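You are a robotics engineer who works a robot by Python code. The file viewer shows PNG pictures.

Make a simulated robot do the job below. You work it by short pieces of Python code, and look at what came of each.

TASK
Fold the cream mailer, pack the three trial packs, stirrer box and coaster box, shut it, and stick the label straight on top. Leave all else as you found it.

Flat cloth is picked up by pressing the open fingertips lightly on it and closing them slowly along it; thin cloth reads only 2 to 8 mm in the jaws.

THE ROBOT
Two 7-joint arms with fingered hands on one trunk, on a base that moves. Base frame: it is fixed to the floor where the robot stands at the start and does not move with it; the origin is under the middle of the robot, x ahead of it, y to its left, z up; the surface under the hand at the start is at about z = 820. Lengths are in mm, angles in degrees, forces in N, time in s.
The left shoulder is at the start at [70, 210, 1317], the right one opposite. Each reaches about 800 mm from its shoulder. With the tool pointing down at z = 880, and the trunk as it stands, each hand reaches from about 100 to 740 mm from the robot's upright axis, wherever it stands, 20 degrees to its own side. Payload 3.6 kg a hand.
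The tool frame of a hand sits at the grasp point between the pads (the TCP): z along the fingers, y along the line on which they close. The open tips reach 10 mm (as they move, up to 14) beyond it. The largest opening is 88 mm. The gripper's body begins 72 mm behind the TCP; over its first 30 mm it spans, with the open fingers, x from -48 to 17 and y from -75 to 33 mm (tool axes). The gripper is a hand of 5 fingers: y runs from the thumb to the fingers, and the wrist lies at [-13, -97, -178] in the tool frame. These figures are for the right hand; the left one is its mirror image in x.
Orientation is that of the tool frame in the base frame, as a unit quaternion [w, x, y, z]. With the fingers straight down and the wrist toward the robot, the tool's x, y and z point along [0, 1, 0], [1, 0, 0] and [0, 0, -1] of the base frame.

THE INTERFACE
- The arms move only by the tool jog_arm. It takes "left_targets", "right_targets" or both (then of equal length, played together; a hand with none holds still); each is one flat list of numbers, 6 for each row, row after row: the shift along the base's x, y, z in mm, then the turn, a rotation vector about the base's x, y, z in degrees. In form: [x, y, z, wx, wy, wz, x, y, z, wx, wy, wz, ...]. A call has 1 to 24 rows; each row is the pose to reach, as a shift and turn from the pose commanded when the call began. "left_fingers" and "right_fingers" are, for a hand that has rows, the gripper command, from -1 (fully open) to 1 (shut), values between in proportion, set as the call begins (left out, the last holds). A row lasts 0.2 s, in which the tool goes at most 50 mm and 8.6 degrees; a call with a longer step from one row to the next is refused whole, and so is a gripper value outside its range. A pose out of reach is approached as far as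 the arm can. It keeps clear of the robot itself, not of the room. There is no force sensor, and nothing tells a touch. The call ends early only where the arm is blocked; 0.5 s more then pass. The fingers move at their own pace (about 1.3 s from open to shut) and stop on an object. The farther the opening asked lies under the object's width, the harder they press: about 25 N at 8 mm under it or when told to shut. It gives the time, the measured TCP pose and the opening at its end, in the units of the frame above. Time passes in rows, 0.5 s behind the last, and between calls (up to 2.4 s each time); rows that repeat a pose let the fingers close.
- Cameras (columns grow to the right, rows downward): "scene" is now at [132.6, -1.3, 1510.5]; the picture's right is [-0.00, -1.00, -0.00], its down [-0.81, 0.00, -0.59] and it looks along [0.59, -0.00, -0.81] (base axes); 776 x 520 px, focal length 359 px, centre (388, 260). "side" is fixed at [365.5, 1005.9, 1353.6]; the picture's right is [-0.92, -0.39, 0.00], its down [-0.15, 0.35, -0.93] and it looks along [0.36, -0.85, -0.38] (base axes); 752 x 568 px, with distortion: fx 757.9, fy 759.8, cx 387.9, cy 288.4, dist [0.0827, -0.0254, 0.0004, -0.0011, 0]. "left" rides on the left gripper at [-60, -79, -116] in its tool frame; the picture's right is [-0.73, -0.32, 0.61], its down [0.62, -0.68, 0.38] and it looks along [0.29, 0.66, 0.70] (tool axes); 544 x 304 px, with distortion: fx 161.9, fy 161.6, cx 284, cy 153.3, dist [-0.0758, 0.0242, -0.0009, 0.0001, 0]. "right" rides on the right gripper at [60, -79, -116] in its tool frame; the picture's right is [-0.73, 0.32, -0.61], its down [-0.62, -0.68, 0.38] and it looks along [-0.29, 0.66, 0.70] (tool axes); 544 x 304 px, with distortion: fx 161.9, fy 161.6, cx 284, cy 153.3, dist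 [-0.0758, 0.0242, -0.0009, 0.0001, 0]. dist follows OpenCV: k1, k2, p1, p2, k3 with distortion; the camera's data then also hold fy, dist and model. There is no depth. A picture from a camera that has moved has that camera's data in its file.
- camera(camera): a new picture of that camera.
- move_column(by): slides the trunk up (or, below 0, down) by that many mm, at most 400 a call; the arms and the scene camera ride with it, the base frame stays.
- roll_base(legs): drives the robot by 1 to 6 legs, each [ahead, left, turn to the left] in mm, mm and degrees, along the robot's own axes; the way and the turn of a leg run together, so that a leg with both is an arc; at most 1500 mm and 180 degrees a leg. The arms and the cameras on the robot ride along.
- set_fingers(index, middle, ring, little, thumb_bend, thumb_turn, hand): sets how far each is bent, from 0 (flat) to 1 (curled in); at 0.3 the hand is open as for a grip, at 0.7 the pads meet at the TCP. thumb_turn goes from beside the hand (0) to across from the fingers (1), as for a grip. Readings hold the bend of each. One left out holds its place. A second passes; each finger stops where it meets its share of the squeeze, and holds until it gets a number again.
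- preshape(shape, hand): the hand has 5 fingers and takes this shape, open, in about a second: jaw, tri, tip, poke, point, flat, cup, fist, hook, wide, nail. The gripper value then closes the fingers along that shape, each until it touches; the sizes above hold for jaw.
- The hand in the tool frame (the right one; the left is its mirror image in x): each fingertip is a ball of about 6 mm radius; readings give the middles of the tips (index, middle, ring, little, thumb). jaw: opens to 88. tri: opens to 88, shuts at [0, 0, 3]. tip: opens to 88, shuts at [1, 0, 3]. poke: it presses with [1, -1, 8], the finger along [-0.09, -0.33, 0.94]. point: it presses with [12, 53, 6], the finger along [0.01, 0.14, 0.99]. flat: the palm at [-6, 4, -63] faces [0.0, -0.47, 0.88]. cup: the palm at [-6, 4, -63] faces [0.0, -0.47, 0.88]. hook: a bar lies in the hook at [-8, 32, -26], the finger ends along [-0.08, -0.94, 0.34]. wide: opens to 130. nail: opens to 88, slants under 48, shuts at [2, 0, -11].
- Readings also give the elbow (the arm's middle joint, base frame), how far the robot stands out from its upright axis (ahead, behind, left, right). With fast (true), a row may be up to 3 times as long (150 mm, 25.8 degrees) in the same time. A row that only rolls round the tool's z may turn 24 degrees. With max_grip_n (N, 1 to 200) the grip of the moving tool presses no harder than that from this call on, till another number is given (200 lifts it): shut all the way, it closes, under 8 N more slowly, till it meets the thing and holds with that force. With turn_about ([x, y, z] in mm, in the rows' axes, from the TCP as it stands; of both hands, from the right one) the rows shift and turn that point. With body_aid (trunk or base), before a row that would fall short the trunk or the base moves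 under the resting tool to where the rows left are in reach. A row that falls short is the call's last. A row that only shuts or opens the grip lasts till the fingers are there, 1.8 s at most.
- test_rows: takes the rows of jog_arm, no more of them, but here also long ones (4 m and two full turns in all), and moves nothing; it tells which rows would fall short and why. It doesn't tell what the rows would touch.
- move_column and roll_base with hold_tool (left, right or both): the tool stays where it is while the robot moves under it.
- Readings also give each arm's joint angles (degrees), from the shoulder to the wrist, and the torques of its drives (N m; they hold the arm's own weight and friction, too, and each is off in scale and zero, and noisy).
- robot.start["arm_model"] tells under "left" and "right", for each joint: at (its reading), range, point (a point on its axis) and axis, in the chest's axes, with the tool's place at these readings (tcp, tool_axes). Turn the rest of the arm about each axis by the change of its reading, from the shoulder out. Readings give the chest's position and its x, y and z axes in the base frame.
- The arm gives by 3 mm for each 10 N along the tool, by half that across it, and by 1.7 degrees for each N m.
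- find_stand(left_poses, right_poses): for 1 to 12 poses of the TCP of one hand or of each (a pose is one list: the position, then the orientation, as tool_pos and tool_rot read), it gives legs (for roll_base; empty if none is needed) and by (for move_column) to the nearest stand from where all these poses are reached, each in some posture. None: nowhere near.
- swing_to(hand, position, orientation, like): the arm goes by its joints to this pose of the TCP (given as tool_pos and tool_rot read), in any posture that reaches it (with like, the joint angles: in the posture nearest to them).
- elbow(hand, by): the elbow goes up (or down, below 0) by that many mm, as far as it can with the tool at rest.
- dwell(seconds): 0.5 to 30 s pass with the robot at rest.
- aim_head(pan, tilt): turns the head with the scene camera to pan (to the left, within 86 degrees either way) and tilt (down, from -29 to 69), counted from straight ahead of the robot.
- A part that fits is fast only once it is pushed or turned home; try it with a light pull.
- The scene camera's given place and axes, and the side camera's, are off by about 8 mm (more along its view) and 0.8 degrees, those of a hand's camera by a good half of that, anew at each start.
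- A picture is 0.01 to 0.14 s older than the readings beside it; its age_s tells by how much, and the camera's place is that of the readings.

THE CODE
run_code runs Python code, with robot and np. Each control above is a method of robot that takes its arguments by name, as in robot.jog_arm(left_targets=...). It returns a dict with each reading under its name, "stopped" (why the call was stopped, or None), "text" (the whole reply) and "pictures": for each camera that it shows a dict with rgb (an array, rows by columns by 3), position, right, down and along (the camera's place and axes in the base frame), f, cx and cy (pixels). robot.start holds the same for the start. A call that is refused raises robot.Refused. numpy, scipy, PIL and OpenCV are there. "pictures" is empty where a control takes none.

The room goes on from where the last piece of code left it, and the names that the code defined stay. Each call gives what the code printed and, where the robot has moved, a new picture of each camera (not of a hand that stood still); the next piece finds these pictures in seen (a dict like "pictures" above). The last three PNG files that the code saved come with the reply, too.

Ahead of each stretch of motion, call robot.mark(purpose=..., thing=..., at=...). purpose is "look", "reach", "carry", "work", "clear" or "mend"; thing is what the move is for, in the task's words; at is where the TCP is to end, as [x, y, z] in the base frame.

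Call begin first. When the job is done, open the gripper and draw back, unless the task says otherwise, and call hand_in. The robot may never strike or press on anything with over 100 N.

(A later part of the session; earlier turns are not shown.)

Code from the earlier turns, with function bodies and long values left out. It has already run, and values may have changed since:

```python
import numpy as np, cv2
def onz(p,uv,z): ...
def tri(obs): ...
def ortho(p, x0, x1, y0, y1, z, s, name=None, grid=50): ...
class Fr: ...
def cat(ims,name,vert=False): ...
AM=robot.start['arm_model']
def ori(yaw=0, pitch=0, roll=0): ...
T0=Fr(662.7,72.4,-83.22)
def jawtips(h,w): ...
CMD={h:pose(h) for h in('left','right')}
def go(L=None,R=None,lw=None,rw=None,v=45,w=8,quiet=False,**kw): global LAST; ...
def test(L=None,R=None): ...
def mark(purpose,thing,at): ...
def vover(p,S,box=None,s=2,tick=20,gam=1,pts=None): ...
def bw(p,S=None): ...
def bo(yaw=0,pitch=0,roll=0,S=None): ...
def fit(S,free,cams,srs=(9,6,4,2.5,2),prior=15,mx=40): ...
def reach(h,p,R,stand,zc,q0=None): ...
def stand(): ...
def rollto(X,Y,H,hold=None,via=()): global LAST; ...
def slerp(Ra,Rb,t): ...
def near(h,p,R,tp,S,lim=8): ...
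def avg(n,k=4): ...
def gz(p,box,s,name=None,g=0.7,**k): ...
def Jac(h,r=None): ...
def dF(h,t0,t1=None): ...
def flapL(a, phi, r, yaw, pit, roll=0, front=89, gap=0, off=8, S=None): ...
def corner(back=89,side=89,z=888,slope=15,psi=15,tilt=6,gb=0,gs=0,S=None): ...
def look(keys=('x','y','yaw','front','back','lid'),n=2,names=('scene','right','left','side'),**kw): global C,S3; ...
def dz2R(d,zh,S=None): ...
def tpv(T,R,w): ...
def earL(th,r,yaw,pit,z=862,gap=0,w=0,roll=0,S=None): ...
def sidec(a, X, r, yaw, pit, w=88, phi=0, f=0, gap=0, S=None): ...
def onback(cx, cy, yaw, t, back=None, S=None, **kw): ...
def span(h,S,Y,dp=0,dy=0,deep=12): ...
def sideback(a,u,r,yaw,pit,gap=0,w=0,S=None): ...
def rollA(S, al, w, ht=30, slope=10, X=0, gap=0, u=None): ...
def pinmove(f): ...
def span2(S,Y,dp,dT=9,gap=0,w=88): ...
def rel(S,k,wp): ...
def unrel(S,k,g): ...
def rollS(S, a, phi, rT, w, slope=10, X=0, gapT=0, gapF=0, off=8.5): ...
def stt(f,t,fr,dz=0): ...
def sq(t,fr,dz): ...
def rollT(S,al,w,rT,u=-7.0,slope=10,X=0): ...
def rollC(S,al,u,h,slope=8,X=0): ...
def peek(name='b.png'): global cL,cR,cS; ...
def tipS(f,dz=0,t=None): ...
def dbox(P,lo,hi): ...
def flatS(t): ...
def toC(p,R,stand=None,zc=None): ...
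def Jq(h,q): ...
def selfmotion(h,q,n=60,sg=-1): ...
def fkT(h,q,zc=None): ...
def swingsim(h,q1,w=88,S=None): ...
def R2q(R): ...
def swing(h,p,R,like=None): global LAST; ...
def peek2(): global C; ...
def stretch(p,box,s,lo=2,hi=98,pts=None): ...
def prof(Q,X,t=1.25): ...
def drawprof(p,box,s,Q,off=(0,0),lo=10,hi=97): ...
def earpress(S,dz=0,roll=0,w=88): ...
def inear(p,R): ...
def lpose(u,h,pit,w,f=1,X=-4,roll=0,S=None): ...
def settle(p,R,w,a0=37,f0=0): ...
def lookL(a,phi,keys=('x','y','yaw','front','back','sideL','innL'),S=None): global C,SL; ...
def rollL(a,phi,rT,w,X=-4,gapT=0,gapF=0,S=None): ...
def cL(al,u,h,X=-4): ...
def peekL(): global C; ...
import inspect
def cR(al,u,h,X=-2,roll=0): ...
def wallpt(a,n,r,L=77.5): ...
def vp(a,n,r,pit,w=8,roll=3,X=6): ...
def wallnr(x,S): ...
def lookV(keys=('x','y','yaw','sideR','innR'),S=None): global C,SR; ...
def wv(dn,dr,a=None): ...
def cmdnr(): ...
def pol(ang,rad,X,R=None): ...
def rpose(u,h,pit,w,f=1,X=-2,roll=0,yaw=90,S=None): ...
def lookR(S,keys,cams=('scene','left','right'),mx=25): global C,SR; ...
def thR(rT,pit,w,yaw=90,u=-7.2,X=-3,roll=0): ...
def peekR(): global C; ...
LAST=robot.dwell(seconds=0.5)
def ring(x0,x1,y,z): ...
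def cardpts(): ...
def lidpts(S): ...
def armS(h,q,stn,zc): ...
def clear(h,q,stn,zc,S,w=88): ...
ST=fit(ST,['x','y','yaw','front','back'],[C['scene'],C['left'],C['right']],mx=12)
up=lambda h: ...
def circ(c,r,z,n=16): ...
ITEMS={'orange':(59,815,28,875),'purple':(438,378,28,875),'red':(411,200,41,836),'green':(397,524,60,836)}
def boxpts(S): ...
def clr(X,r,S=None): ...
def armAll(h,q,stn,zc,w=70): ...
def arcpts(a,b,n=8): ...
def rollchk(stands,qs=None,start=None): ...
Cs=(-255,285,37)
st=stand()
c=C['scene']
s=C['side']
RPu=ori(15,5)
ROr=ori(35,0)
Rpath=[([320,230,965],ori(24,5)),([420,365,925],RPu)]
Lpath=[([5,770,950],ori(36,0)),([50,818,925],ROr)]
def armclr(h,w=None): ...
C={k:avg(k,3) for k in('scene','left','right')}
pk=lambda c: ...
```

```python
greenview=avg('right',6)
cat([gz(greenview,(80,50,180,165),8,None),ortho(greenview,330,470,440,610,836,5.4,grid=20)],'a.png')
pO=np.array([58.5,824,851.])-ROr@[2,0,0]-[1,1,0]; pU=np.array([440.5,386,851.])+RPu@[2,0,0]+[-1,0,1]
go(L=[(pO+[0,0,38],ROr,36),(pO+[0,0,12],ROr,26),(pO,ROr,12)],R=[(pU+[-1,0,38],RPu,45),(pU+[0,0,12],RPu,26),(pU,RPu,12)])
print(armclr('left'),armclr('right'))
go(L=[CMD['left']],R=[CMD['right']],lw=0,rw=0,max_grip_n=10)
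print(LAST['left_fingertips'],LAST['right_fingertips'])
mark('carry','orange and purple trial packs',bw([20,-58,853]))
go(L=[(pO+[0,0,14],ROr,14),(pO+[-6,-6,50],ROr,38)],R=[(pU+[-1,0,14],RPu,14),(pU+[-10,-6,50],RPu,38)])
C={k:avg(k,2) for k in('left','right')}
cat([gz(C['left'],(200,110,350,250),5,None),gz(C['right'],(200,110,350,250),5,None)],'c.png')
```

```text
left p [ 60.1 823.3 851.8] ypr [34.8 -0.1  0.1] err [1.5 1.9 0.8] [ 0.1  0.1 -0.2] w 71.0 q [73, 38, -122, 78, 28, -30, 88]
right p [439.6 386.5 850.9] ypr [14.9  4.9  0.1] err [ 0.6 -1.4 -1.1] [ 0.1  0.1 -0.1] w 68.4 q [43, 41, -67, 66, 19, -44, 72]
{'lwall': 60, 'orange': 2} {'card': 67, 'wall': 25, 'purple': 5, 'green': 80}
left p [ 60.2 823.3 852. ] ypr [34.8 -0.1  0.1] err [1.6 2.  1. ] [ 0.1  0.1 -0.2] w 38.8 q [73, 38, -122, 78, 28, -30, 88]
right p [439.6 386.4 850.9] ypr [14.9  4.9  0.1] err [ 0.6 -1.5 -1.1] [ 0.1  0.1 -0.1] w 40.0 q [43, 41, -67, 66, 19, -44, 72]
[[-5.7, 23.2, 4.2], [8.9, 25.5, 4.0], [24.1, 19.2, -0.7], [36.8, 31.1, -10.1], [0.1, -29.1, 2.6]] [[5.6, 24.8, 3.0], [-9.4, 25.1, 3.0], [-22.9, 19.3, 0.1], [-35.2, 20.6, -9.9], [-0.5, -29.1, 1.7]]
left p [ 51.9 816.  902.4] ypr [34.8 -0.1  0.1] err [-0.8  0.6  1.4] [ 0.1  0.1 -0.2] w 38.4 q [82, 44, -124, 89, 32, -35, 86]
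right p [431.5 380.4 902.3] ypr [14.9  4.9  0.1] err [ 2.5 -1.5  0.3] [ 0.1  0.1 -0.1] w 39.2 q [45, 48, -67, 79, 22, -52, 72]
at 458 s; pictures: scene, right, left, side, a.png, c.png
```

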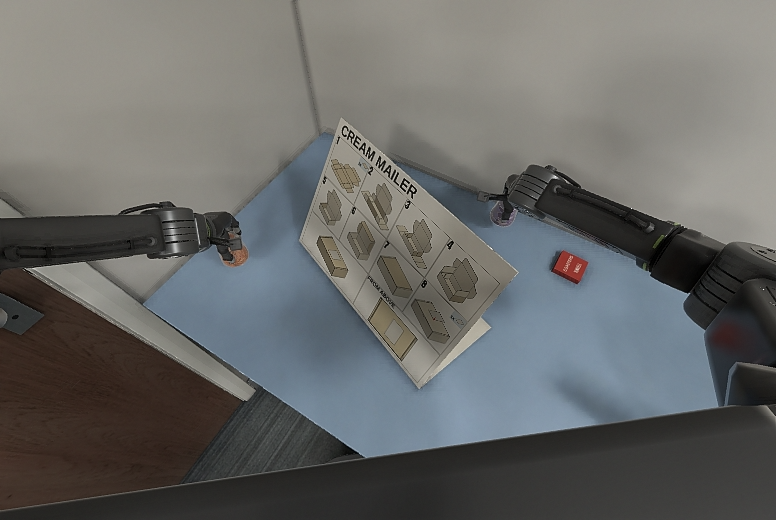

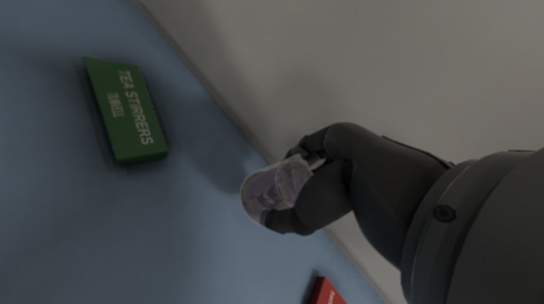

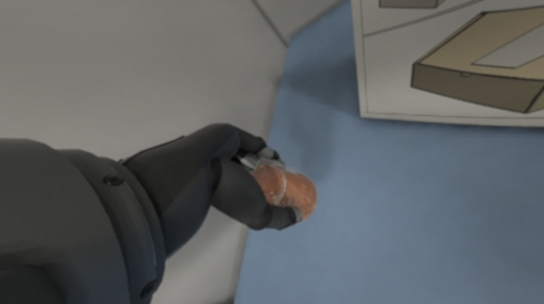

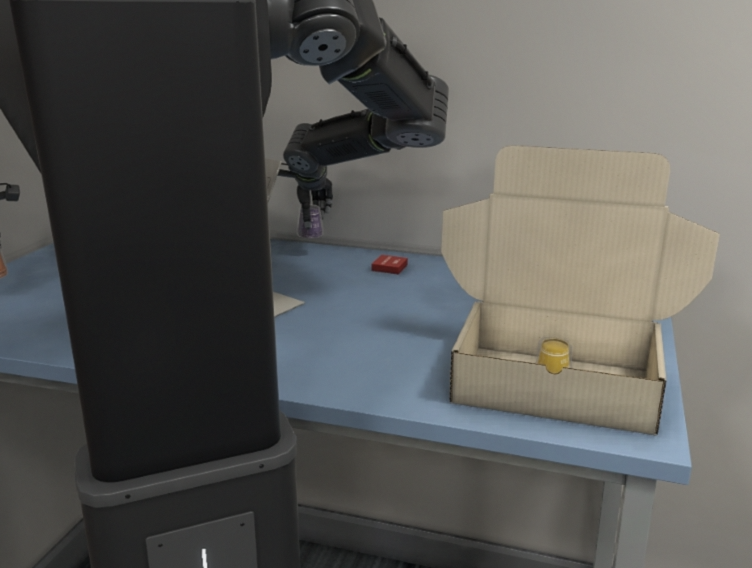

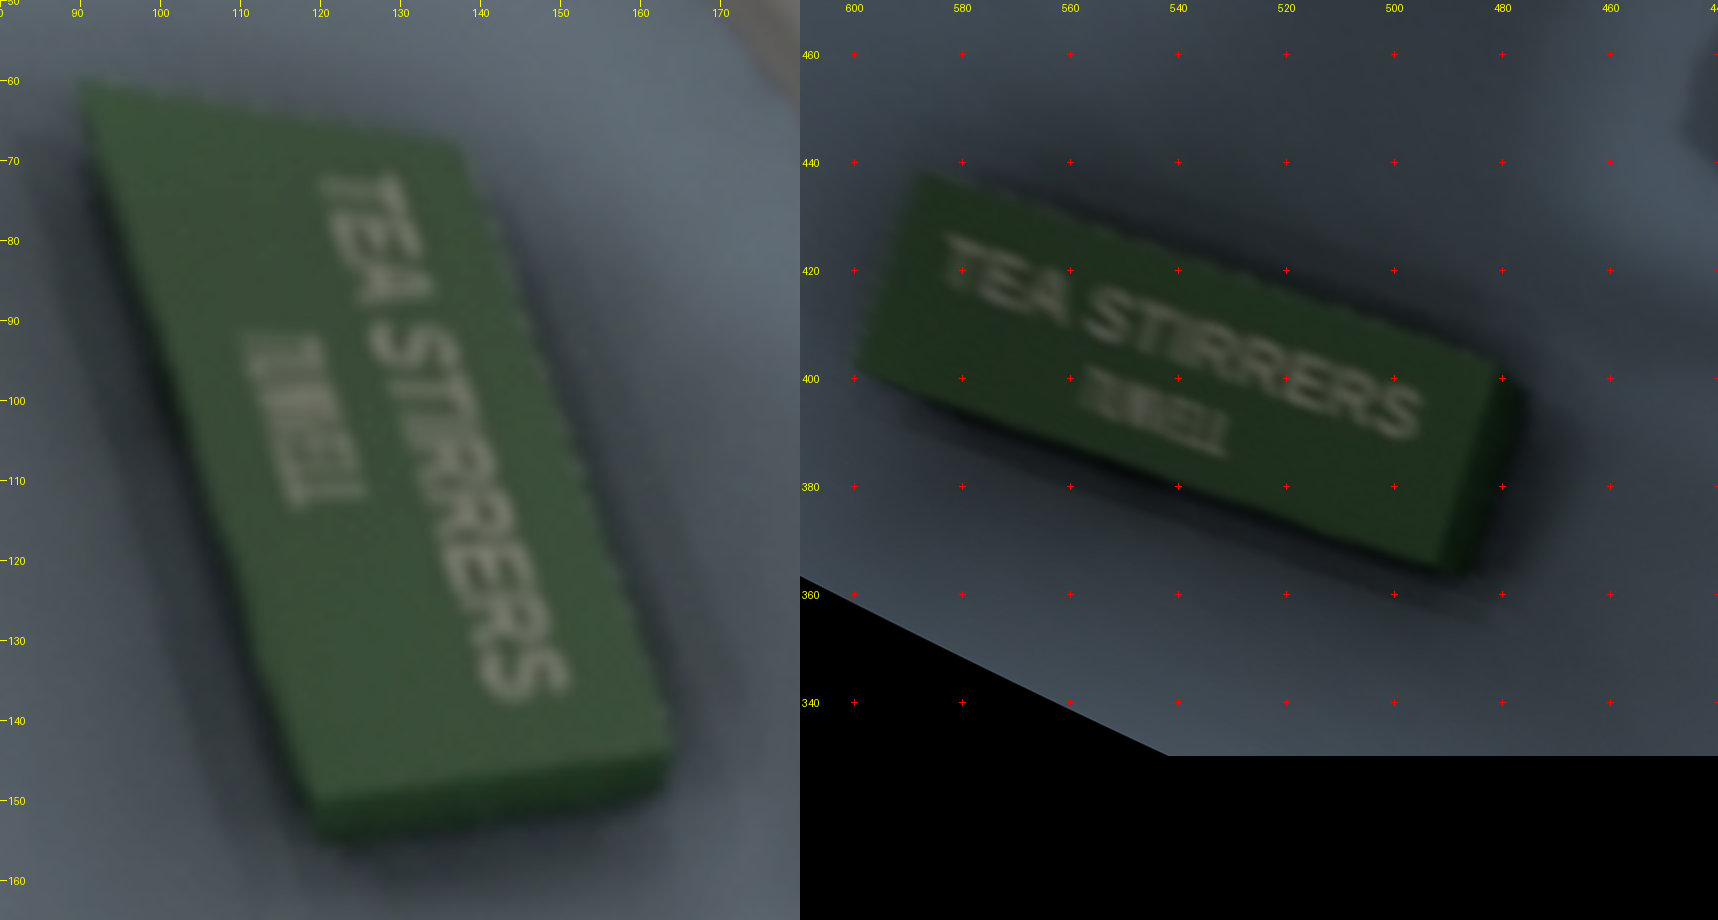

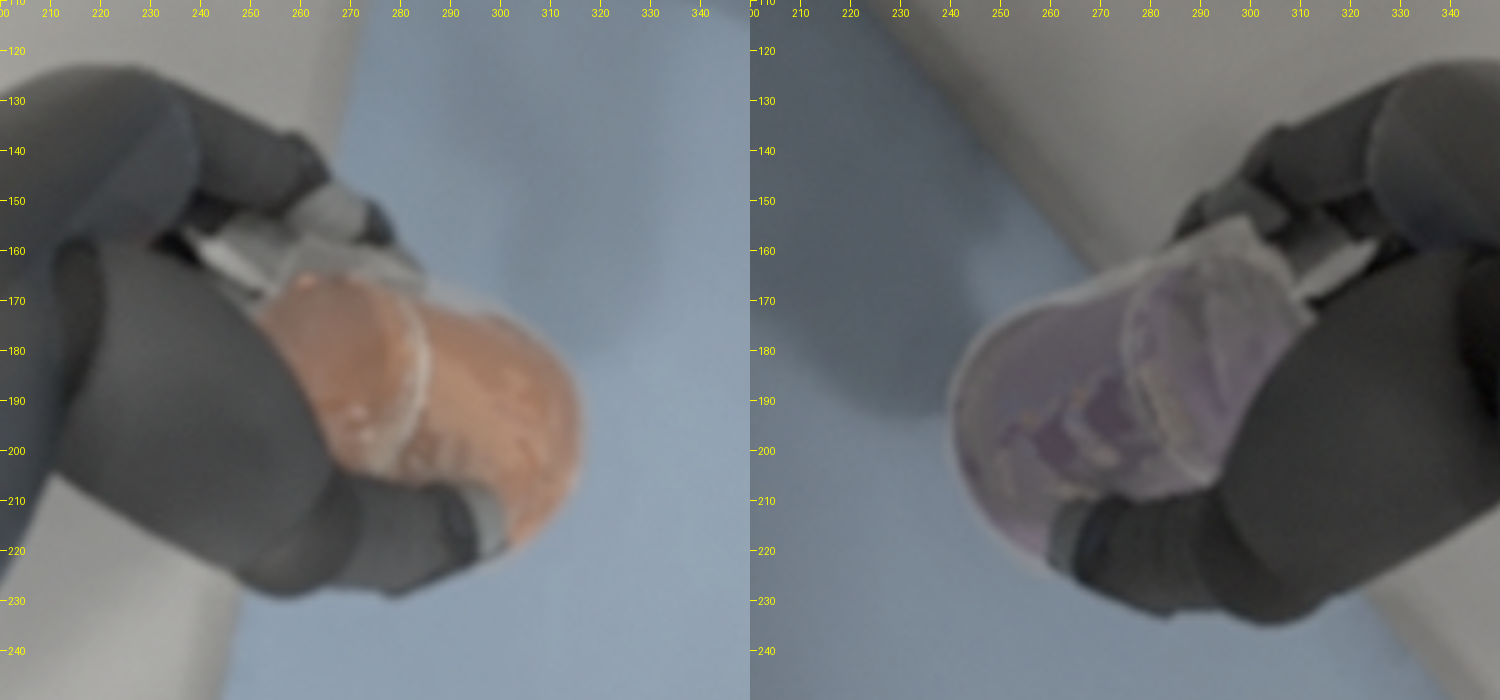

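```python
ITEMS.pop('orange'); ITEMS.pop('purple'); ITEMS['green']=(401.6,540,60,836)
F=Fr(*st)
go(L=[([10,775,950],ori(36,0)),(F.w([400,190,965]),ori(st[2]-5,0))],R=[([380,310,945],ori(20,5)),([300,210,968],ori(25,5)),(F.w([280,-370,975]),ori(st[2]-5,5))])
Bs=(-420,0,-7)
rollchk([(-450,283,35),Bs])
for p,hd in((bw([20,-60,853]),0),(bw([20,-60,950]),0)):
    print(reach('right',p,ori(hd,5),Bs,1319,q0=LAST['right_joint angles']))
```

```text
left p [-52.2 682.8 964.3] ypr [32.8 -0.1  0.1] err [-0.2  0.5 -0.7] [0.1 0.1 0. ] w 38.1 q [85, 59, -126, 132, 16, -62, 97]
right p [198.1 168.7 973.4] ypr [32.9  5.   0.1] err [ 1.4  2.3 -1.6] [0.1 0.  0.1] w 38.7 q [25, 105, -86, 140, -20, -40, 111]
{('right', 'box'): (59, [-435, 250, 30]), ('left', 'card'): (68, [-408, 72, 4])}
(np.float64(28.01992186131588), [22, 41, -60, 102, 4, -53, 60])
(np.float64(18.941291445493654), [52, 52, -85, 117, 16, -62, 75])
at 461 s; pictures: scene, right, left, side
```

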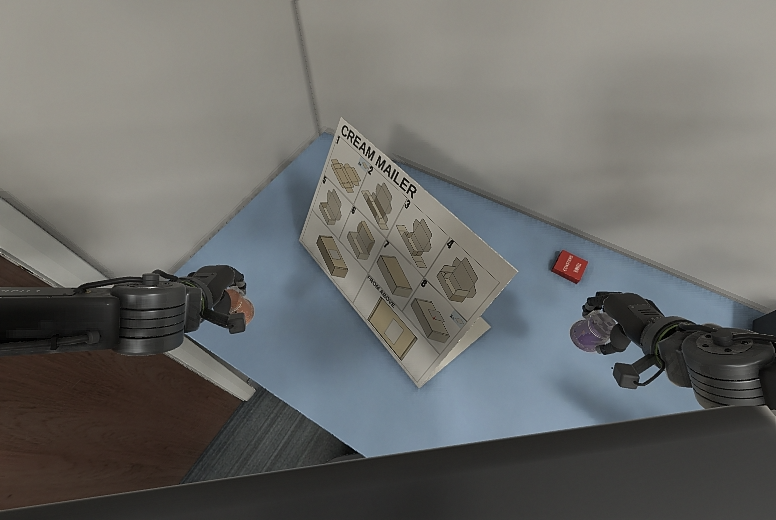

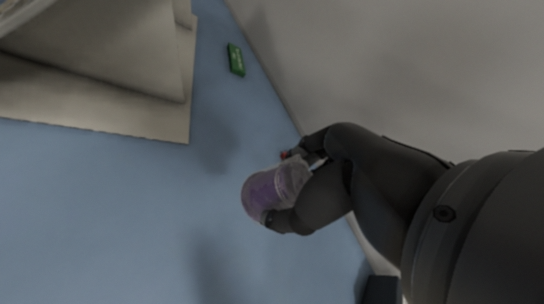

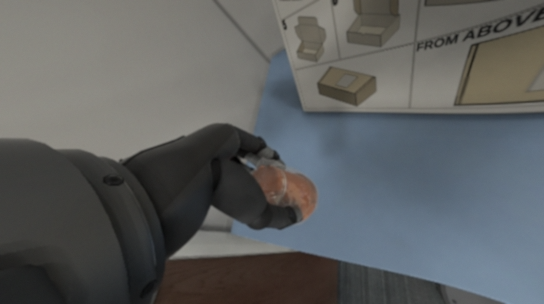

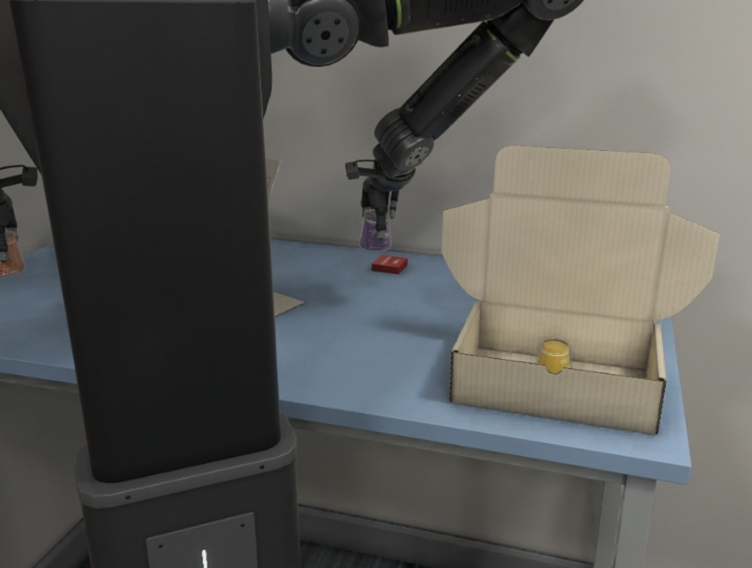

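```python
mark('carry','orange and purple trial packs',bw([20,64,950]))
rollto(*Bs,via=[(-450,283,35)]); st=stand()
C={k:avg(k,5) for k in('scene','left','right','side')}
ST=fit(ST,['x','y','yaw','front','back'],[C['scene'],C['left'],C['right']],mx=15); print(ST)
yc=bw([20,2,0])
cat([vover(C['scene'],ST,(280,120,520,360),3.6),ortho(C['scene'],-80,110,-300,-10,877.5,3,grid=20)],'a.png')
```

```text
stand [-425.9   -0.5   -7. ] None
{'x': 15.4, 'y': -154.7, 'yaw': -0.1, 'front': 90.9, 'feL': 90, 'feR': 90, 'back': 88.5, 'lid': -2.4, 'beR': 90, 'sideR': 90, 'stripR': 90, 'innR': 90, 'beL': 90, 'tilt': 0, 'z': 0, 'roll': 0, 'sideL': 90, 'innL': 90, 'stripL': 90}
at 466 s; pictures: scene, right, left, side, a.png
```

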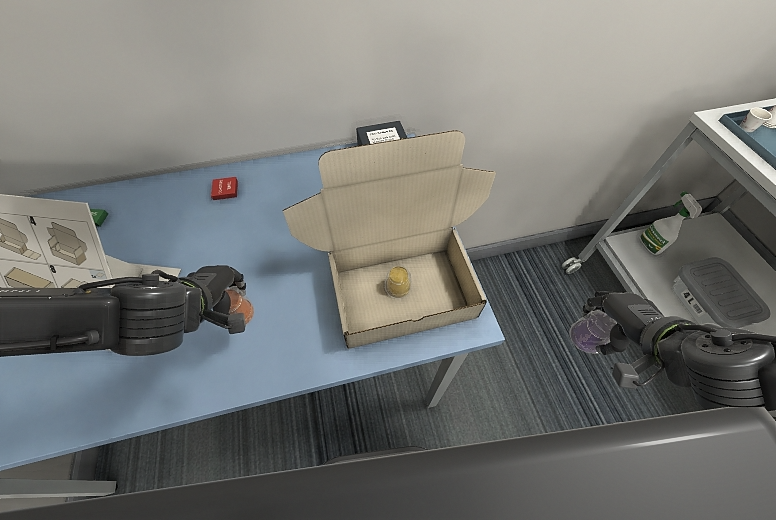

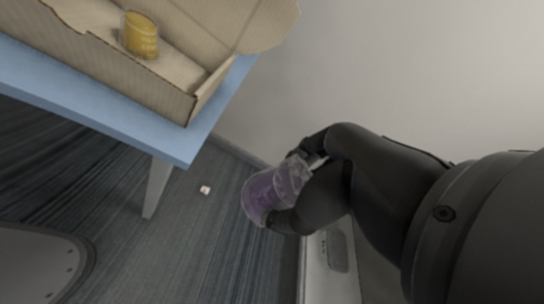

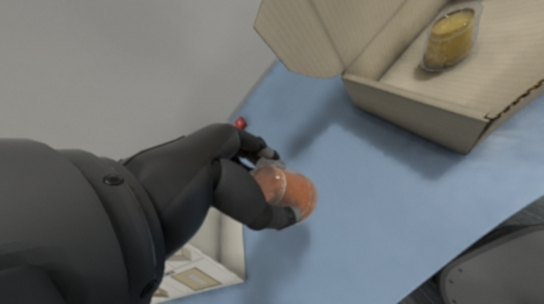

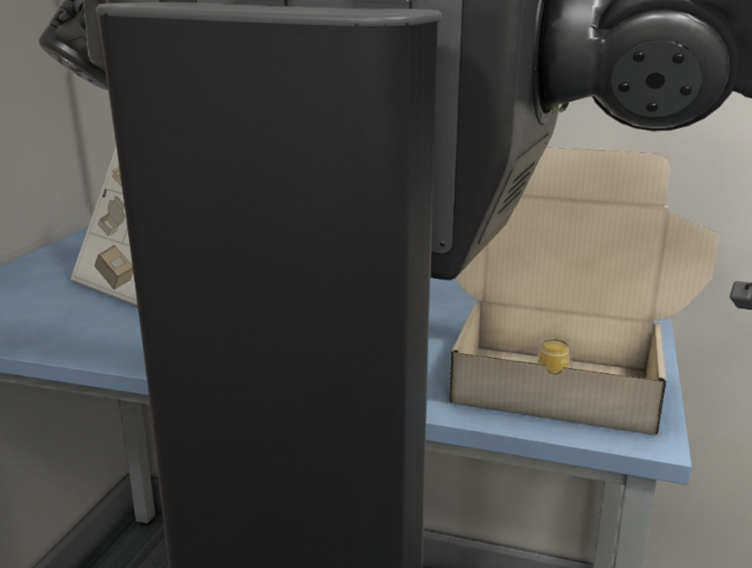

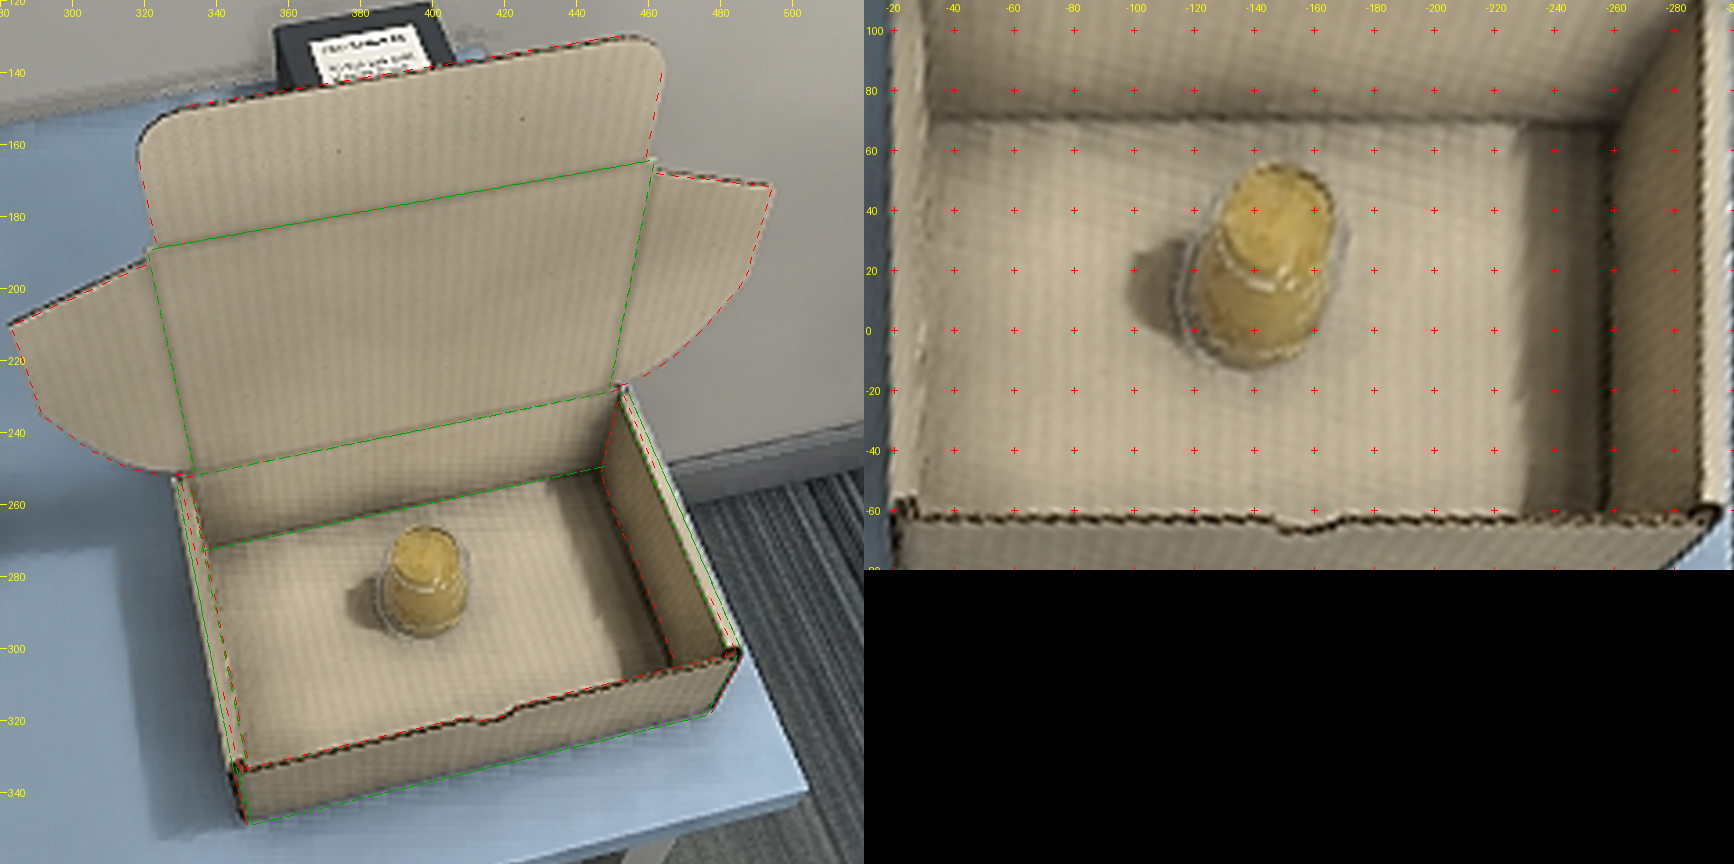

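```python
pG=np.array([401.6,540,833.]); RG=ori(71,0)
def widetips(): return np.array([[5,70,-8],[-9,71,-7],[-23,70,-10],[-36,66,-24],[0,-70,-9.]])
for A in((-170,300,35),(-150,300,40),(-150,340,35),(-130,320,45),(-120,280,40),(-160,380,30)):
    o=[]
    for p in(pG,pG+[-10,-40,90]):
        m,q=reach('right',p,RG,A,1319,q0=[50,25,-70,50,60,-35,-10]); o.append((round(m),q,{k:v for k,v in clr(*armAll('right',q,A,1319,w=88)).items() if v<80 and k!='green'}))
    Fs=Fr(*A); print(A,o,'col',int(-125-max(Fs.w([x,y,0])[0] for x in(-230,-80) for y in(-125,125))))
```

```text
(-170, 300, 35) [(45, [45, 22, -63, 54, 61, -35, -13], {'card': 65, 'wall': 60}), (39, [52, 40, -72, 83, 58, -42, 7], {'wall': 70})] col 38
(-150, 300, 40) [(46, [39, 32, -62, 67, 52, -35, 0], {'wall': 58}), (39, [47, 49, -71, 93, 52, -42, 16], {'wall': 75})] col 5
(-150, 340, 35) [(45, [39, 31, -63, 69, 55, -36, -5], {'wall': 67}), (40, [48, 48, -71, 93, 55, -41, 11], {'wall': 66})] col 18
(-130, 320, 45) [(46, [32, 42, -59, 81, 45, -35, 11], {'wall': 64}), (41, [39, 59, -66, 103, 46, -40, 25], {'wall': 71})] col -26
(-120, 280, 40) [(44, [39, 30, -64, 71, 45, -37, 9], {'wall': 62}), (37, [49, 46, -74, 96, 46, -44, 25], {'wall': 74})] col -24
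(-160, 380, 30) [(45, [40, 30, -63, 67, 60, -36, -14], {'card': 62, 'wall': 61}), (40, [48, 47, -71, 91, 61, -41, 2], {'wall': 69})] col 41
at 466 s; pictures: none, as the robot has not moved
```

```python
Rl=bo(-12,0); pl=bw([22,63,853.6]); Rr=bo(0,5); pr=bw([22,-53,852.6])
for z in(0,40,80): print(near('left',pl+[0,0,z],Rl,jawtips('left',60),ST,10),near('right',pr+[0,0,z],Rr,jawtips('right',60),ST,10))
mark('carry','orange trial pack',pl)
go(L=[(pl+[-15,50,102],Rl),(pl+[-2,4,78],Rl,32),(pl+[0,0,14],Rl,32),(pl,Rl,7)])
F=Fr(*st); Lpark=(F.w([400,190,965]),ori(st[2]-5,0))
C={k:avg(k,1) for k in('left',)}; im1=gz(C['left'],(150,60,400,280),3,None)
mark('clear','orange trial pack',Lpark[0])
go(L=[(pl+[0,0,-0.5],Rl),(pl+[0,0,-0.5],Rl),(pl+[-2,0,40],Rl,22),(pl+[-12,6,88],Rl,48),(pl+[-25,110,108],Rl),Lpark],lw=60,max_grip_n=200)
mark('carry','purple trial pack',pr)
go(R=[(pr+[-110,-110,112],ori(-8,5)),(pr+[-15,-15,100],Rr),(pr+[-2,0,72],Rr,32),(pr+[0,0,14],Rr,30),(pr,Rr,7)])
C={k:avg(k,2) for k in('scene','right')}
cat([im1,gz(C['right'],(130,60,380,280),3,None)],'c.png')
```

```text
[] []
[] []
[] []
left p [ 37.9 -92.3 854.3] ypr [-12.3   0.3   0.2] err [ 0.4 -0.6  0.7] [ 0.2 -0.4 -0.2] w 37.5 q [67, 10, -116, 87, 23, -64, 104]
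left p [ -6.2 138.  965.3] ypr [-12.4  -0.    0. ] err [-0.3 -1.5  0.3] [ 0.   0.  -0.4] w 59.9 q [84, 59, -124, 133, 16, -62, 96]
right p [  37.9 -207.9  855.3] ypr [ 0.1  4.9 -0.1] err [ 0.6 -0.2  2.7] [-0.1  0.1  0.2] w 38.2 q [35, 43, -76, 101, 5, -53, 72]
at 475 s; pictures: scene, right, left, side, c.png
```

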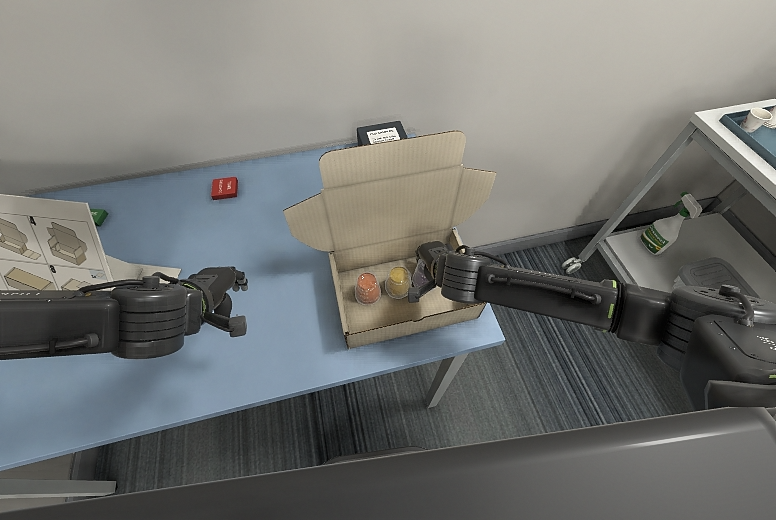

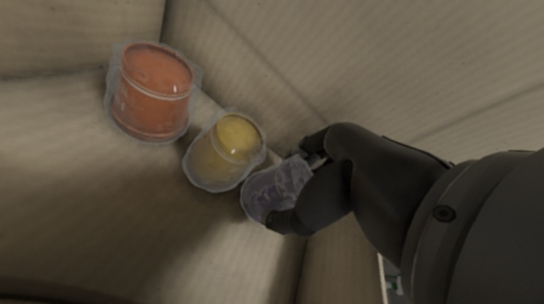

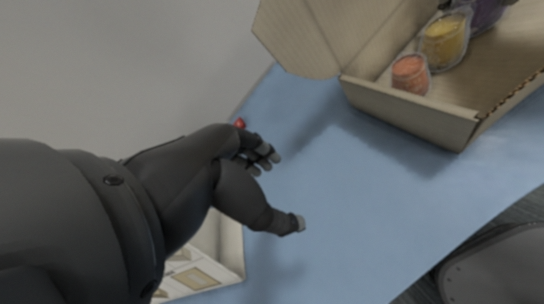

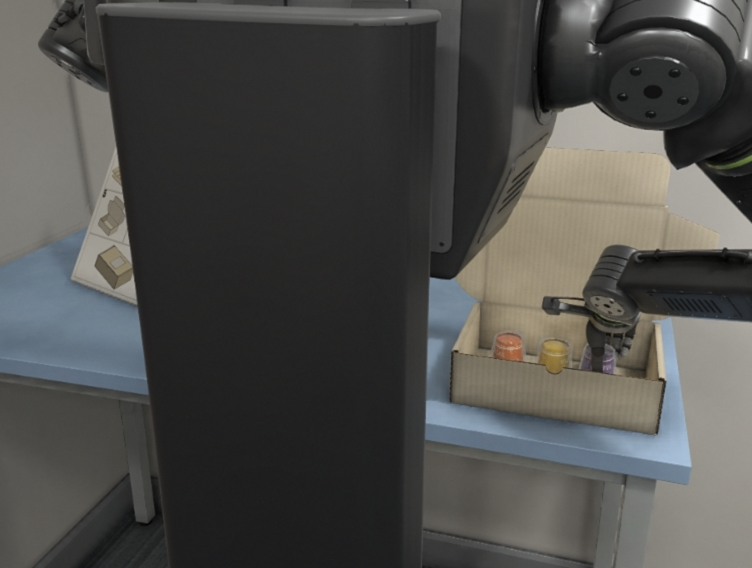

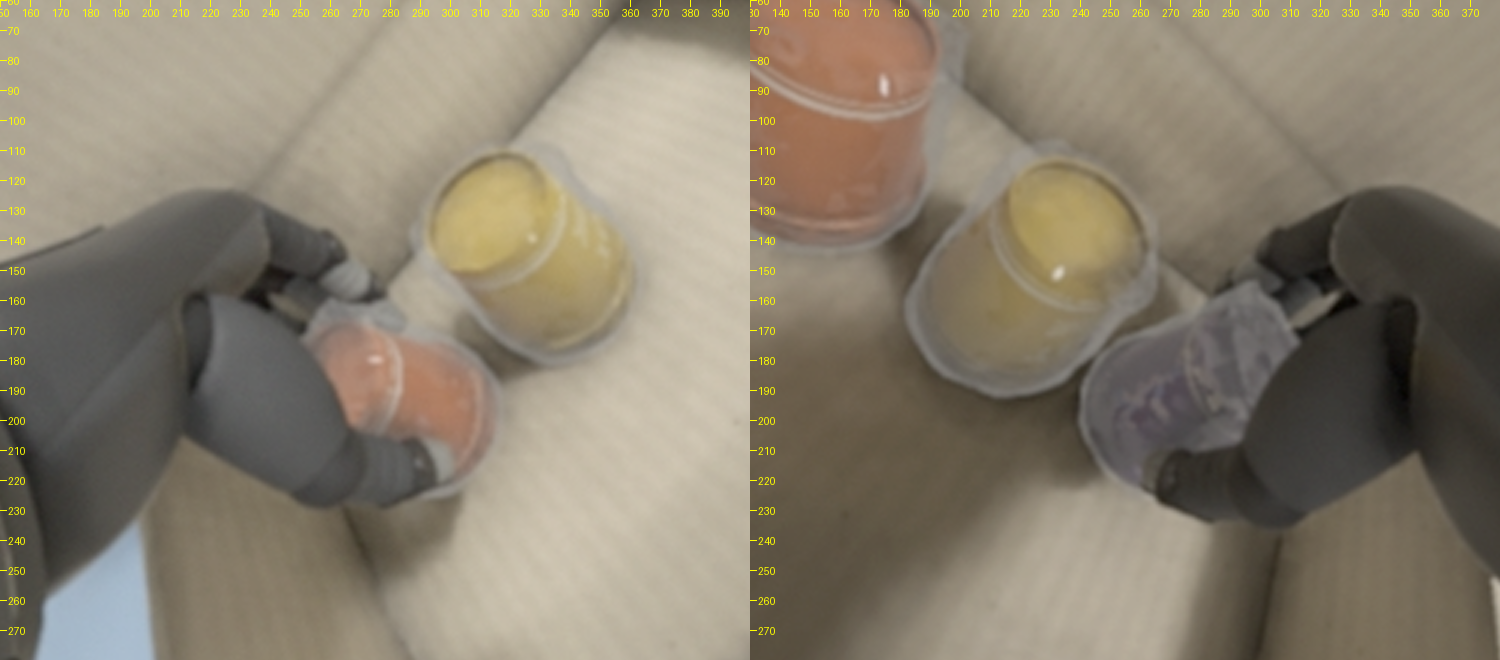

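```python
Rpark=(F.w([280,-370,975]),ori(st[2]-5,5))
mark('clear','purple trial pack',Rpark[0])
go(R=[(pr+[0,0,1],Rr),(pr+[0,0,1],Rr),(pr+[-2,0,40],Rr,22),(pr+[-12,-6,88],Rr,48),(pr+[-90,-80,115],ori(-6,5)),Rpark],rw=60,max_grip_n=200)
As=(-178,300,36)
rollchk([(-450,283,35),As])
for Bp in((-420,0,-7),(-400,100,-30),(-380,170,-40),(-350,230,-50),(-420,60,-45)):
    o=[]
    for hd in(-90,):
        for p in(bw([-35,32,835]),bw([-35,32,950]),bw([-35,-70,835])):
            m,q=reach('right',p,bo(hd,0),Bp,1319,q0=[20,50,-50,90,60,-40,-40]); o.append((round(m),q))
    print(Bp,o)
```

```text
right p [-192.7 -402.6  975.5] ypr [-11.9   5.   -0. ] err [ 0.3 -0.8  0.5] [-0. -0.  0.] w 62.4 q [24, 106, -86, 140, -22, -40, 113]
{('right', 'box'): (56, [-280, 293, 36]), ('left', 'lwall'): (65, [-178, 300, 36]), 'column': (44, [-178, 300, 36])}
(-420, 0, -7) [(-38, [-5, -23, -14, 87, -60, -81, 98]), (-73, [-14, -23, -22, 111, -64, -81, 86]), (-13, [-1, -23, 1, 90, -59, -81, 84])]
(-400, 100, -30) [(-19, [3, -23, -23, 75, -56, -81, 89]), (-55, [-6, -23, -29, 101, -60, -81, 75]), (1, [11, -21, -10, 73, -54, -80, 79])]
(-380, 170, -40) [(-4, [10, -23, -25, 69, -53, -81, 83]), (-42, [0, -23, -28, 97, -56, -81, 68]), (3, [19, -16, -17, 65, -45, -78, 77])]
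(-350, 230, -50) [(1, [15, -20, -31, 64, -45, -80, 80]), (-31, [6, -23, -28, 92, -51, -81, 62]), (6, [29, -11, -33, 54, -29, -75, 80])]
(-420, 60, -45) [(-37, [17, -23, -54, 56, -35, -81, 103]), (-69, [1, -23, -47, 87, -52, -81, 83]), (-11, [25, -23, -42, 48, -36, -81, 96])]
at 479 s; pictures: scene, right, side
```

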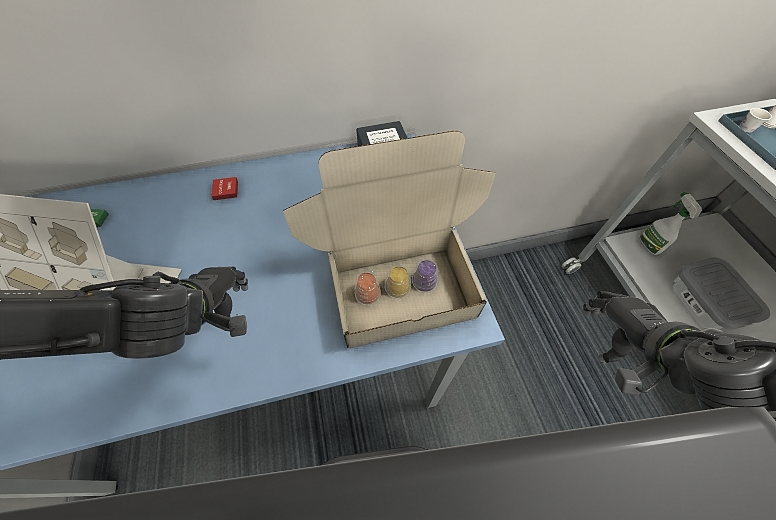

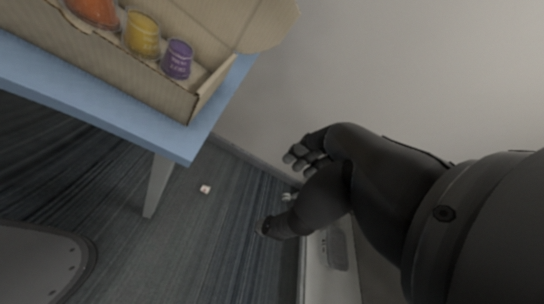

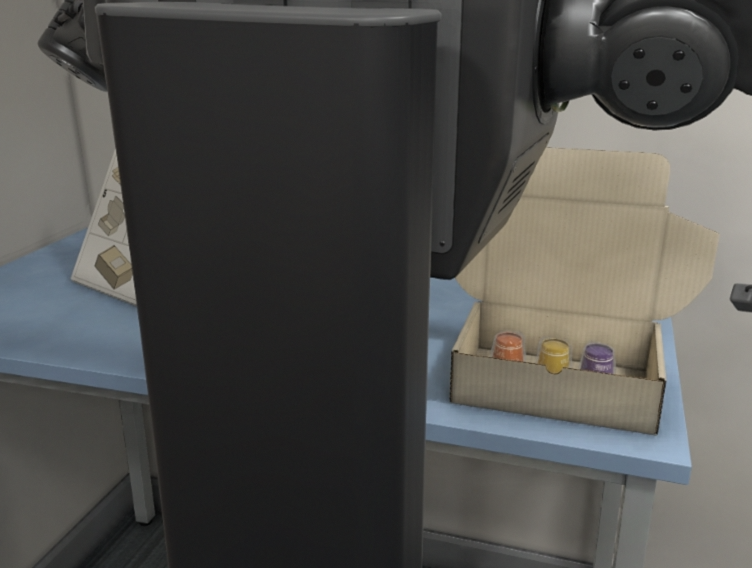

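```python
for Bp in((-420,0,-7),(-430,-60,10),(-440,-120,20),(-430,-180,30),(-450,-60,25),(-450,50,20)):
    o=[]
    for p in(bw([-54,-40,835]),bw([-54,-40,940]),bw([-52,64,835])):
        m,q=reach('right',p,bo(90,0),Bp,1319,q0=[30,60,-60,100,70,-45,-10]); o.append((round(m),q))
    print(Bp,o)
```

```text
(-420, 0, -7) [(33, [40, 45, -77, 88, 94, -48, -73]), (30, [55, 55, -83, 105, 97, -51, -60]), (35, [42, 33, -81, 89, 81, -46, -55])]
(-430, -60, 10) [(41, [22, 57, -63, 100, 85, -40, -59]), (27, [36, 69, -68, 117, 87, -43, -46]), (41, [32, 44, -72, 98, 69, -40, -39])]
(-440, -120, 20) [(40, [16, 60, -58, 104, 76, -34, -45]), (22, [27, 72, -62, 122, 77, -39, -31]), (43, [28, 45, -68, 100, 60, -38, -26])]
(-430, -180, 30) [(34, [10, 63, -58, 110, 58, -28, -22]), (16, [19, 75, -58, 128, 60, -34, -10]), (40, [23, 47, -65, 104, 48, -37, -10])]
(-450, -60, 25) [(40, [-3, 70, -44, 104, 95, -28, -64]), (23, [10, 89, -52, 121, 100, -25, -54]), (39, [16, 59, -58, 105, 70, -33, -36])]
(-450, 50, 20) [(43, [-14, 73, -30, 94, 116, -38, -93]), (33, [34, 95, -79, 111, 130, -33, -91]), (43, [5, 65, -47, 101, 92, -35, -64])]
at 479 s; pictures: none, as the robot has not moved
```

```python
import inspect
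S_=avg('scene'); D_=avg('side')
gz(S_,(0,0,776,520),1.5,'a.png',g=0.9); gz(D_,(0,0,752,568),1.5,'b.png',g=0.9)
print(ITEMS); print(RG, pG, As, Cs)
print(LAST['text'][:3000])
```

```text
{'red': (414, 204, 41, 836), 'green': (401.6, 540, 60, 836)}
[[-0.95  0.33  0.  ]
 [ 0.33  0.95  0.  ]
 [ 0.    0.   -1.  ]] [401.6 540.  833. ] (-178, 300, 36) (-255, 285, 37)
t: 478.7
left_tool_pos: [798.4, 95.2, 964.7]
left_tool_rot: [-0.001, 0.999, -0.048, 0.001]
left_width: 59.9
left_shape: jaw
left_bend: [0.43, 0.43, 0.42, 0.44, 0.42, 0.99]
left_fingertips: [[-4.6, 35.6, 2.9], [9.0, 35.9, 4.3], [23.0, 37.3, -0.2], [34.9, 36.4, -10.1], [-0.2, -36.6, 3.0]]
left_joint angles: [83.5, 58.7, -124.6, 132.7, 16.3, -62.3, 96.6]
left_joint torques: [9.68, -0.62, 3.59, 1.44, -0.4, 0.12, 0.13]
left_elbow: [1071.0, 248.7, 1284.0]
right_tool_pos: [240.2, 216.2, 975.5]
right_tool_rot: [0.044, 0.998, -0.045, -0.002]
right_width: 62.4
right_shape: jaw
right_bend: [0.42, 0.43, 0.43, 0.45, 0.41, 0.99]
right_fingertips: [[5.4, 36.3, 4.2], [-9.0, 36.3, 2.6], [-22.5, 36.0, 0.6], [-35.3, 35.1, -10.0], [0.4, -37.4, 2.5]]
right_joint angles: [23.7, 105.8, -85.9, 140.2, -22.3, -40.5, 113.2]
right_joint torques: [1.41, 8.34, 2.94, 1.47, -0.26, -0.12, 0.0]
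right_elbow: [99.1, 447.6, 1371.1]
right joints allow a turn about the tool's z of: [20.0, -160.0]
trunk travel left (down, up): [-855.0, 85.0]
robot x, y, heading: [611.9, 495.3, -90.1]
stands out: [462.0, 267.0, 530.0, 580.0]
chest position: [611.0, 494.8, 1320.0]
chest axes: [[-0.0026, -1.0, -0.0013], [1.0, -0.0026, 0.0005], [-0.0005, -0.0013, 1.0]]
head pan, tilt: [-8.1, 58.1]
at 479 s; pictures: a.png, b.png
```

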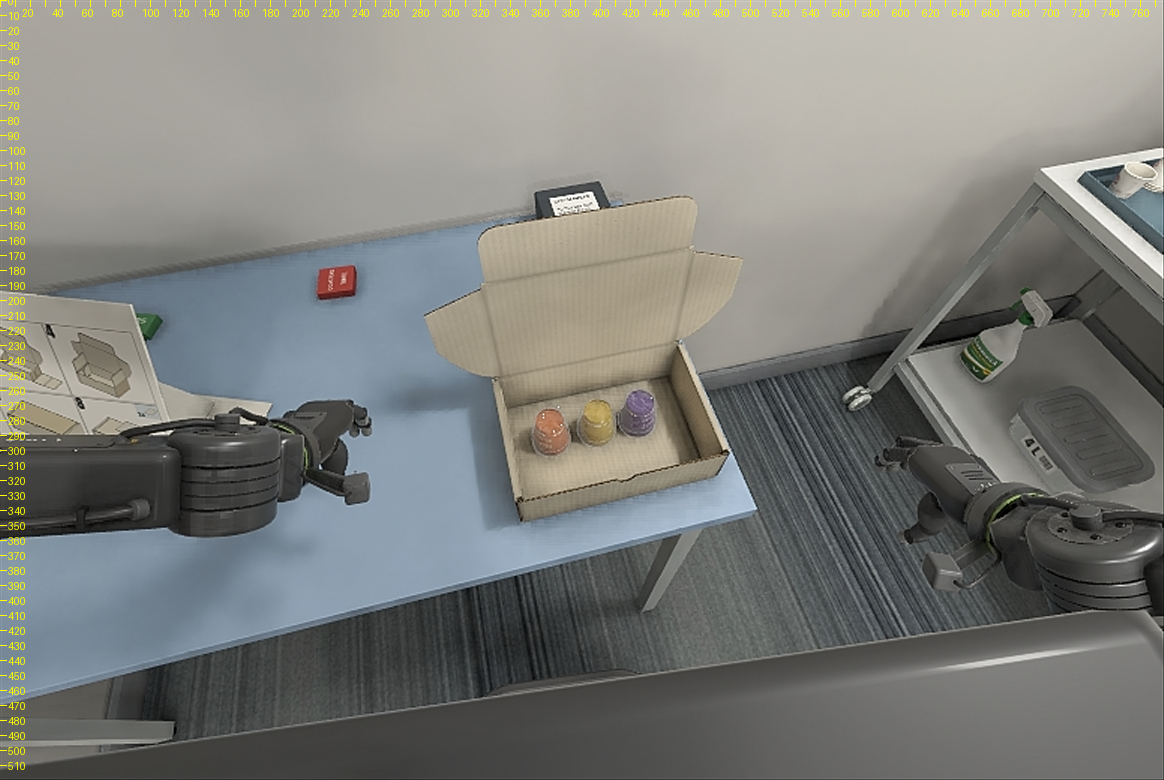

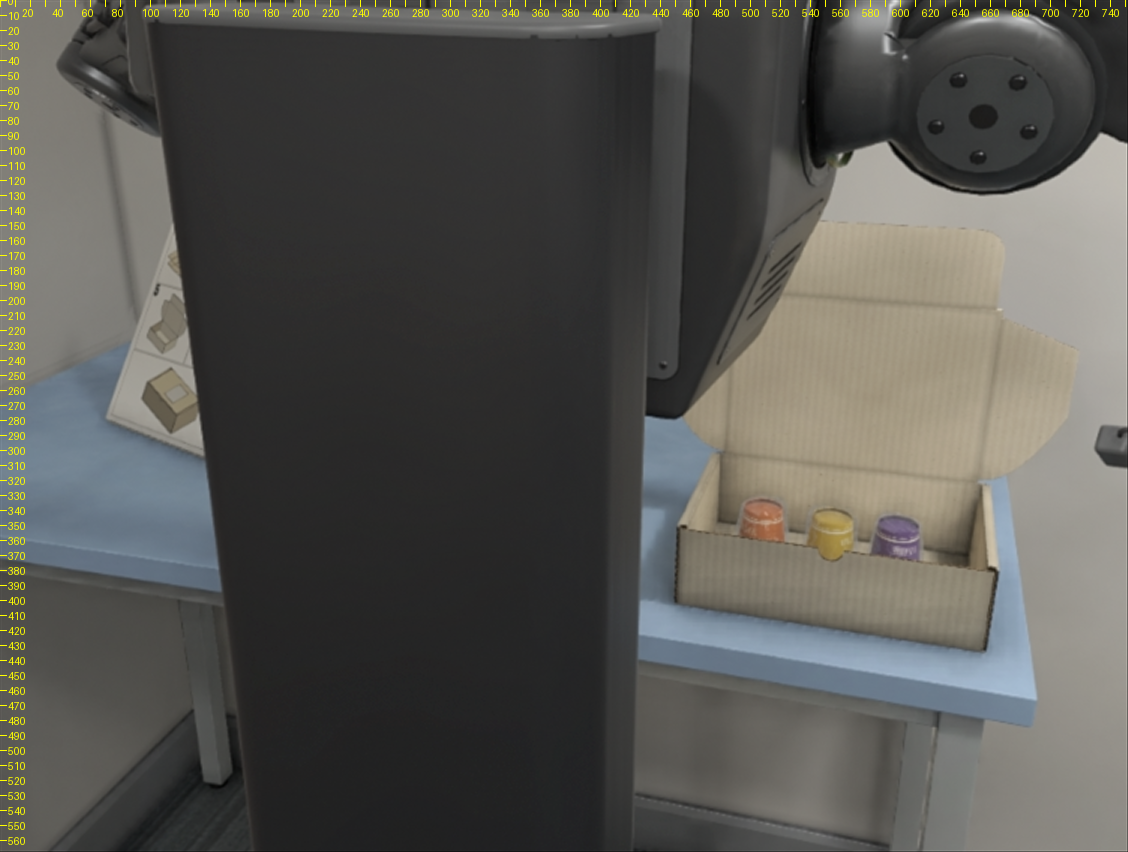

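```python
def mq(q): return q
print(AM['left']['range'], AM['right']['range'])
pRed=np.array([414,204,833.])
for s_ in [(-250,40,0),(-230,60,0),(-230,100,-5),(-200,100,0),(-250,0,10),(-200,150,-10),(-220,50,10)]:
  for zc in (1319,):
    m,q=reach('left',pRed,ori(-5),s_,zc,q0=[45,22,-63,54,61,-35,-13])
    try: c=clr(*armAll('left',q,s_,zc,80))
    except Exception as e: c=e
    c2=clr(*armAll('right',LAST['right_joint angles'],s_,zc,60))
    print(s_,zc,round(m,1),q,{k:v for k,v in c.items() if v<80},{k:v for k,v in c2.items() if v<80})
print('place')
for s_ in [(-430,-155,0),(-430,-200,0),(-430,-250,0),(-430,-155,-15),(-430,-100,-20),(-420,0,-7)]:
    m,q=reach('left',bw([-52,64,14]),bo(-90),s_,1319,q0=[40,45,-77,88,94,-48,-73]); print(s_,round(m,1),q)
    m,q=reach('right',bw([-54,-40,14]),bo(90),s_,1319,q0=[40,45,-77,88,94,-48,-73]); print('   R',s_,round(m,1),q)
```

```text
[[-66.0, 170.0], [-23.0, 147.0], [-147.0, 147.0], [2.0, 144.0], [-164.0, 164.0], [-81.0, 81.0], [-172.0, 172.0]] [[-66.0, 170.0], [-23.0, 147.0], [-147.0, 147.0], [2.0, 144.0], [-164.0, 164.0], [-81.0, 81.0], [-172.0, 172.0]]
(-250, 40, 0) 1319 33.7 [51, 14, -65, 36, 39, -33, 27] {'card': -7, 'wall': 47, 'red': -1} {'box': 32}
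(-230, 60, 0) 1319 39.9 [48, 17, -66, 47, 31, -38, 38] {'card': -31, 'wall': 48, 'red': -1} {'box': 13}
(-230, 100, -5) 1319 39.7 [46, 21, -67, 54, 26, -41, 47] {'card': -38, 'wall': 51, 'red': -4} {'box': 46}
(-200, 100, 0) 1319 37.3 [46, 18, -70, 58, 23, -44, 50] {'card': -44, 'wall': 48, 'red': -2} {'box': -4}
(-250, 0, 10) 1319 -15.3 [56, -3, -57, 12, 48, -24, 1] {'card': 39, 'wall': 58, 'red': 0} {'box': -4}
(-200, 150, -10) 1319 31.4 [42, 26, -67, 68, 18, -50, 61] {'card': -52, 'wall': 47, 'red': -2} {'box': 52}
(-220, 50, 10) 1319 23.5 [53, 0, -72, 28, 41, -31, 25] {'card': 3, 'wall': 52, 'red': -5} {'box': -9}
place
(-430, -155, 0) -554.2 [15, 0, -101, 12, 42, 6, -27]
   R (-430, -155, 0) -557.0 [15, -1, -97, 12, 42, 5, -30]
(-430, -200, 0) -550.7 [15, 2, -99, 12, 33, 7, -20]
   R (-430, -200, 0) -562.8 [14, -3, -95, 12, 36, 5, -27]
(-430, -250, 0) -548.8 [15, 4, -102, 12, 36, 7, -21]
   R (-430, -250, 0) -571.0 [15, -5, -96, 12, 30, 6, -19]
(-430, -155, -15) -540.3 [12, 5, -88, 12, 43, 7, -27]
   R (-430, -155, -15) -573.6 [15, -6, -103, 13, 39, 5, -35]
(-430, -100, -20) -541.0 [13, 3, -93, 12, 53, 8, -28]
   R (-430, -100, -20) -573.5 [17, -5, -115, 12, 29, 7, -18]
(-420, 0, -7) -567.3 [14, -4, -89, 12, 24, 6, -13]
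   R (-420, 0, -7) -552.4 [16, 4, -107, 13, 34, 8, -20]
at 479 s; pictures: none, as the robot has not moved
```

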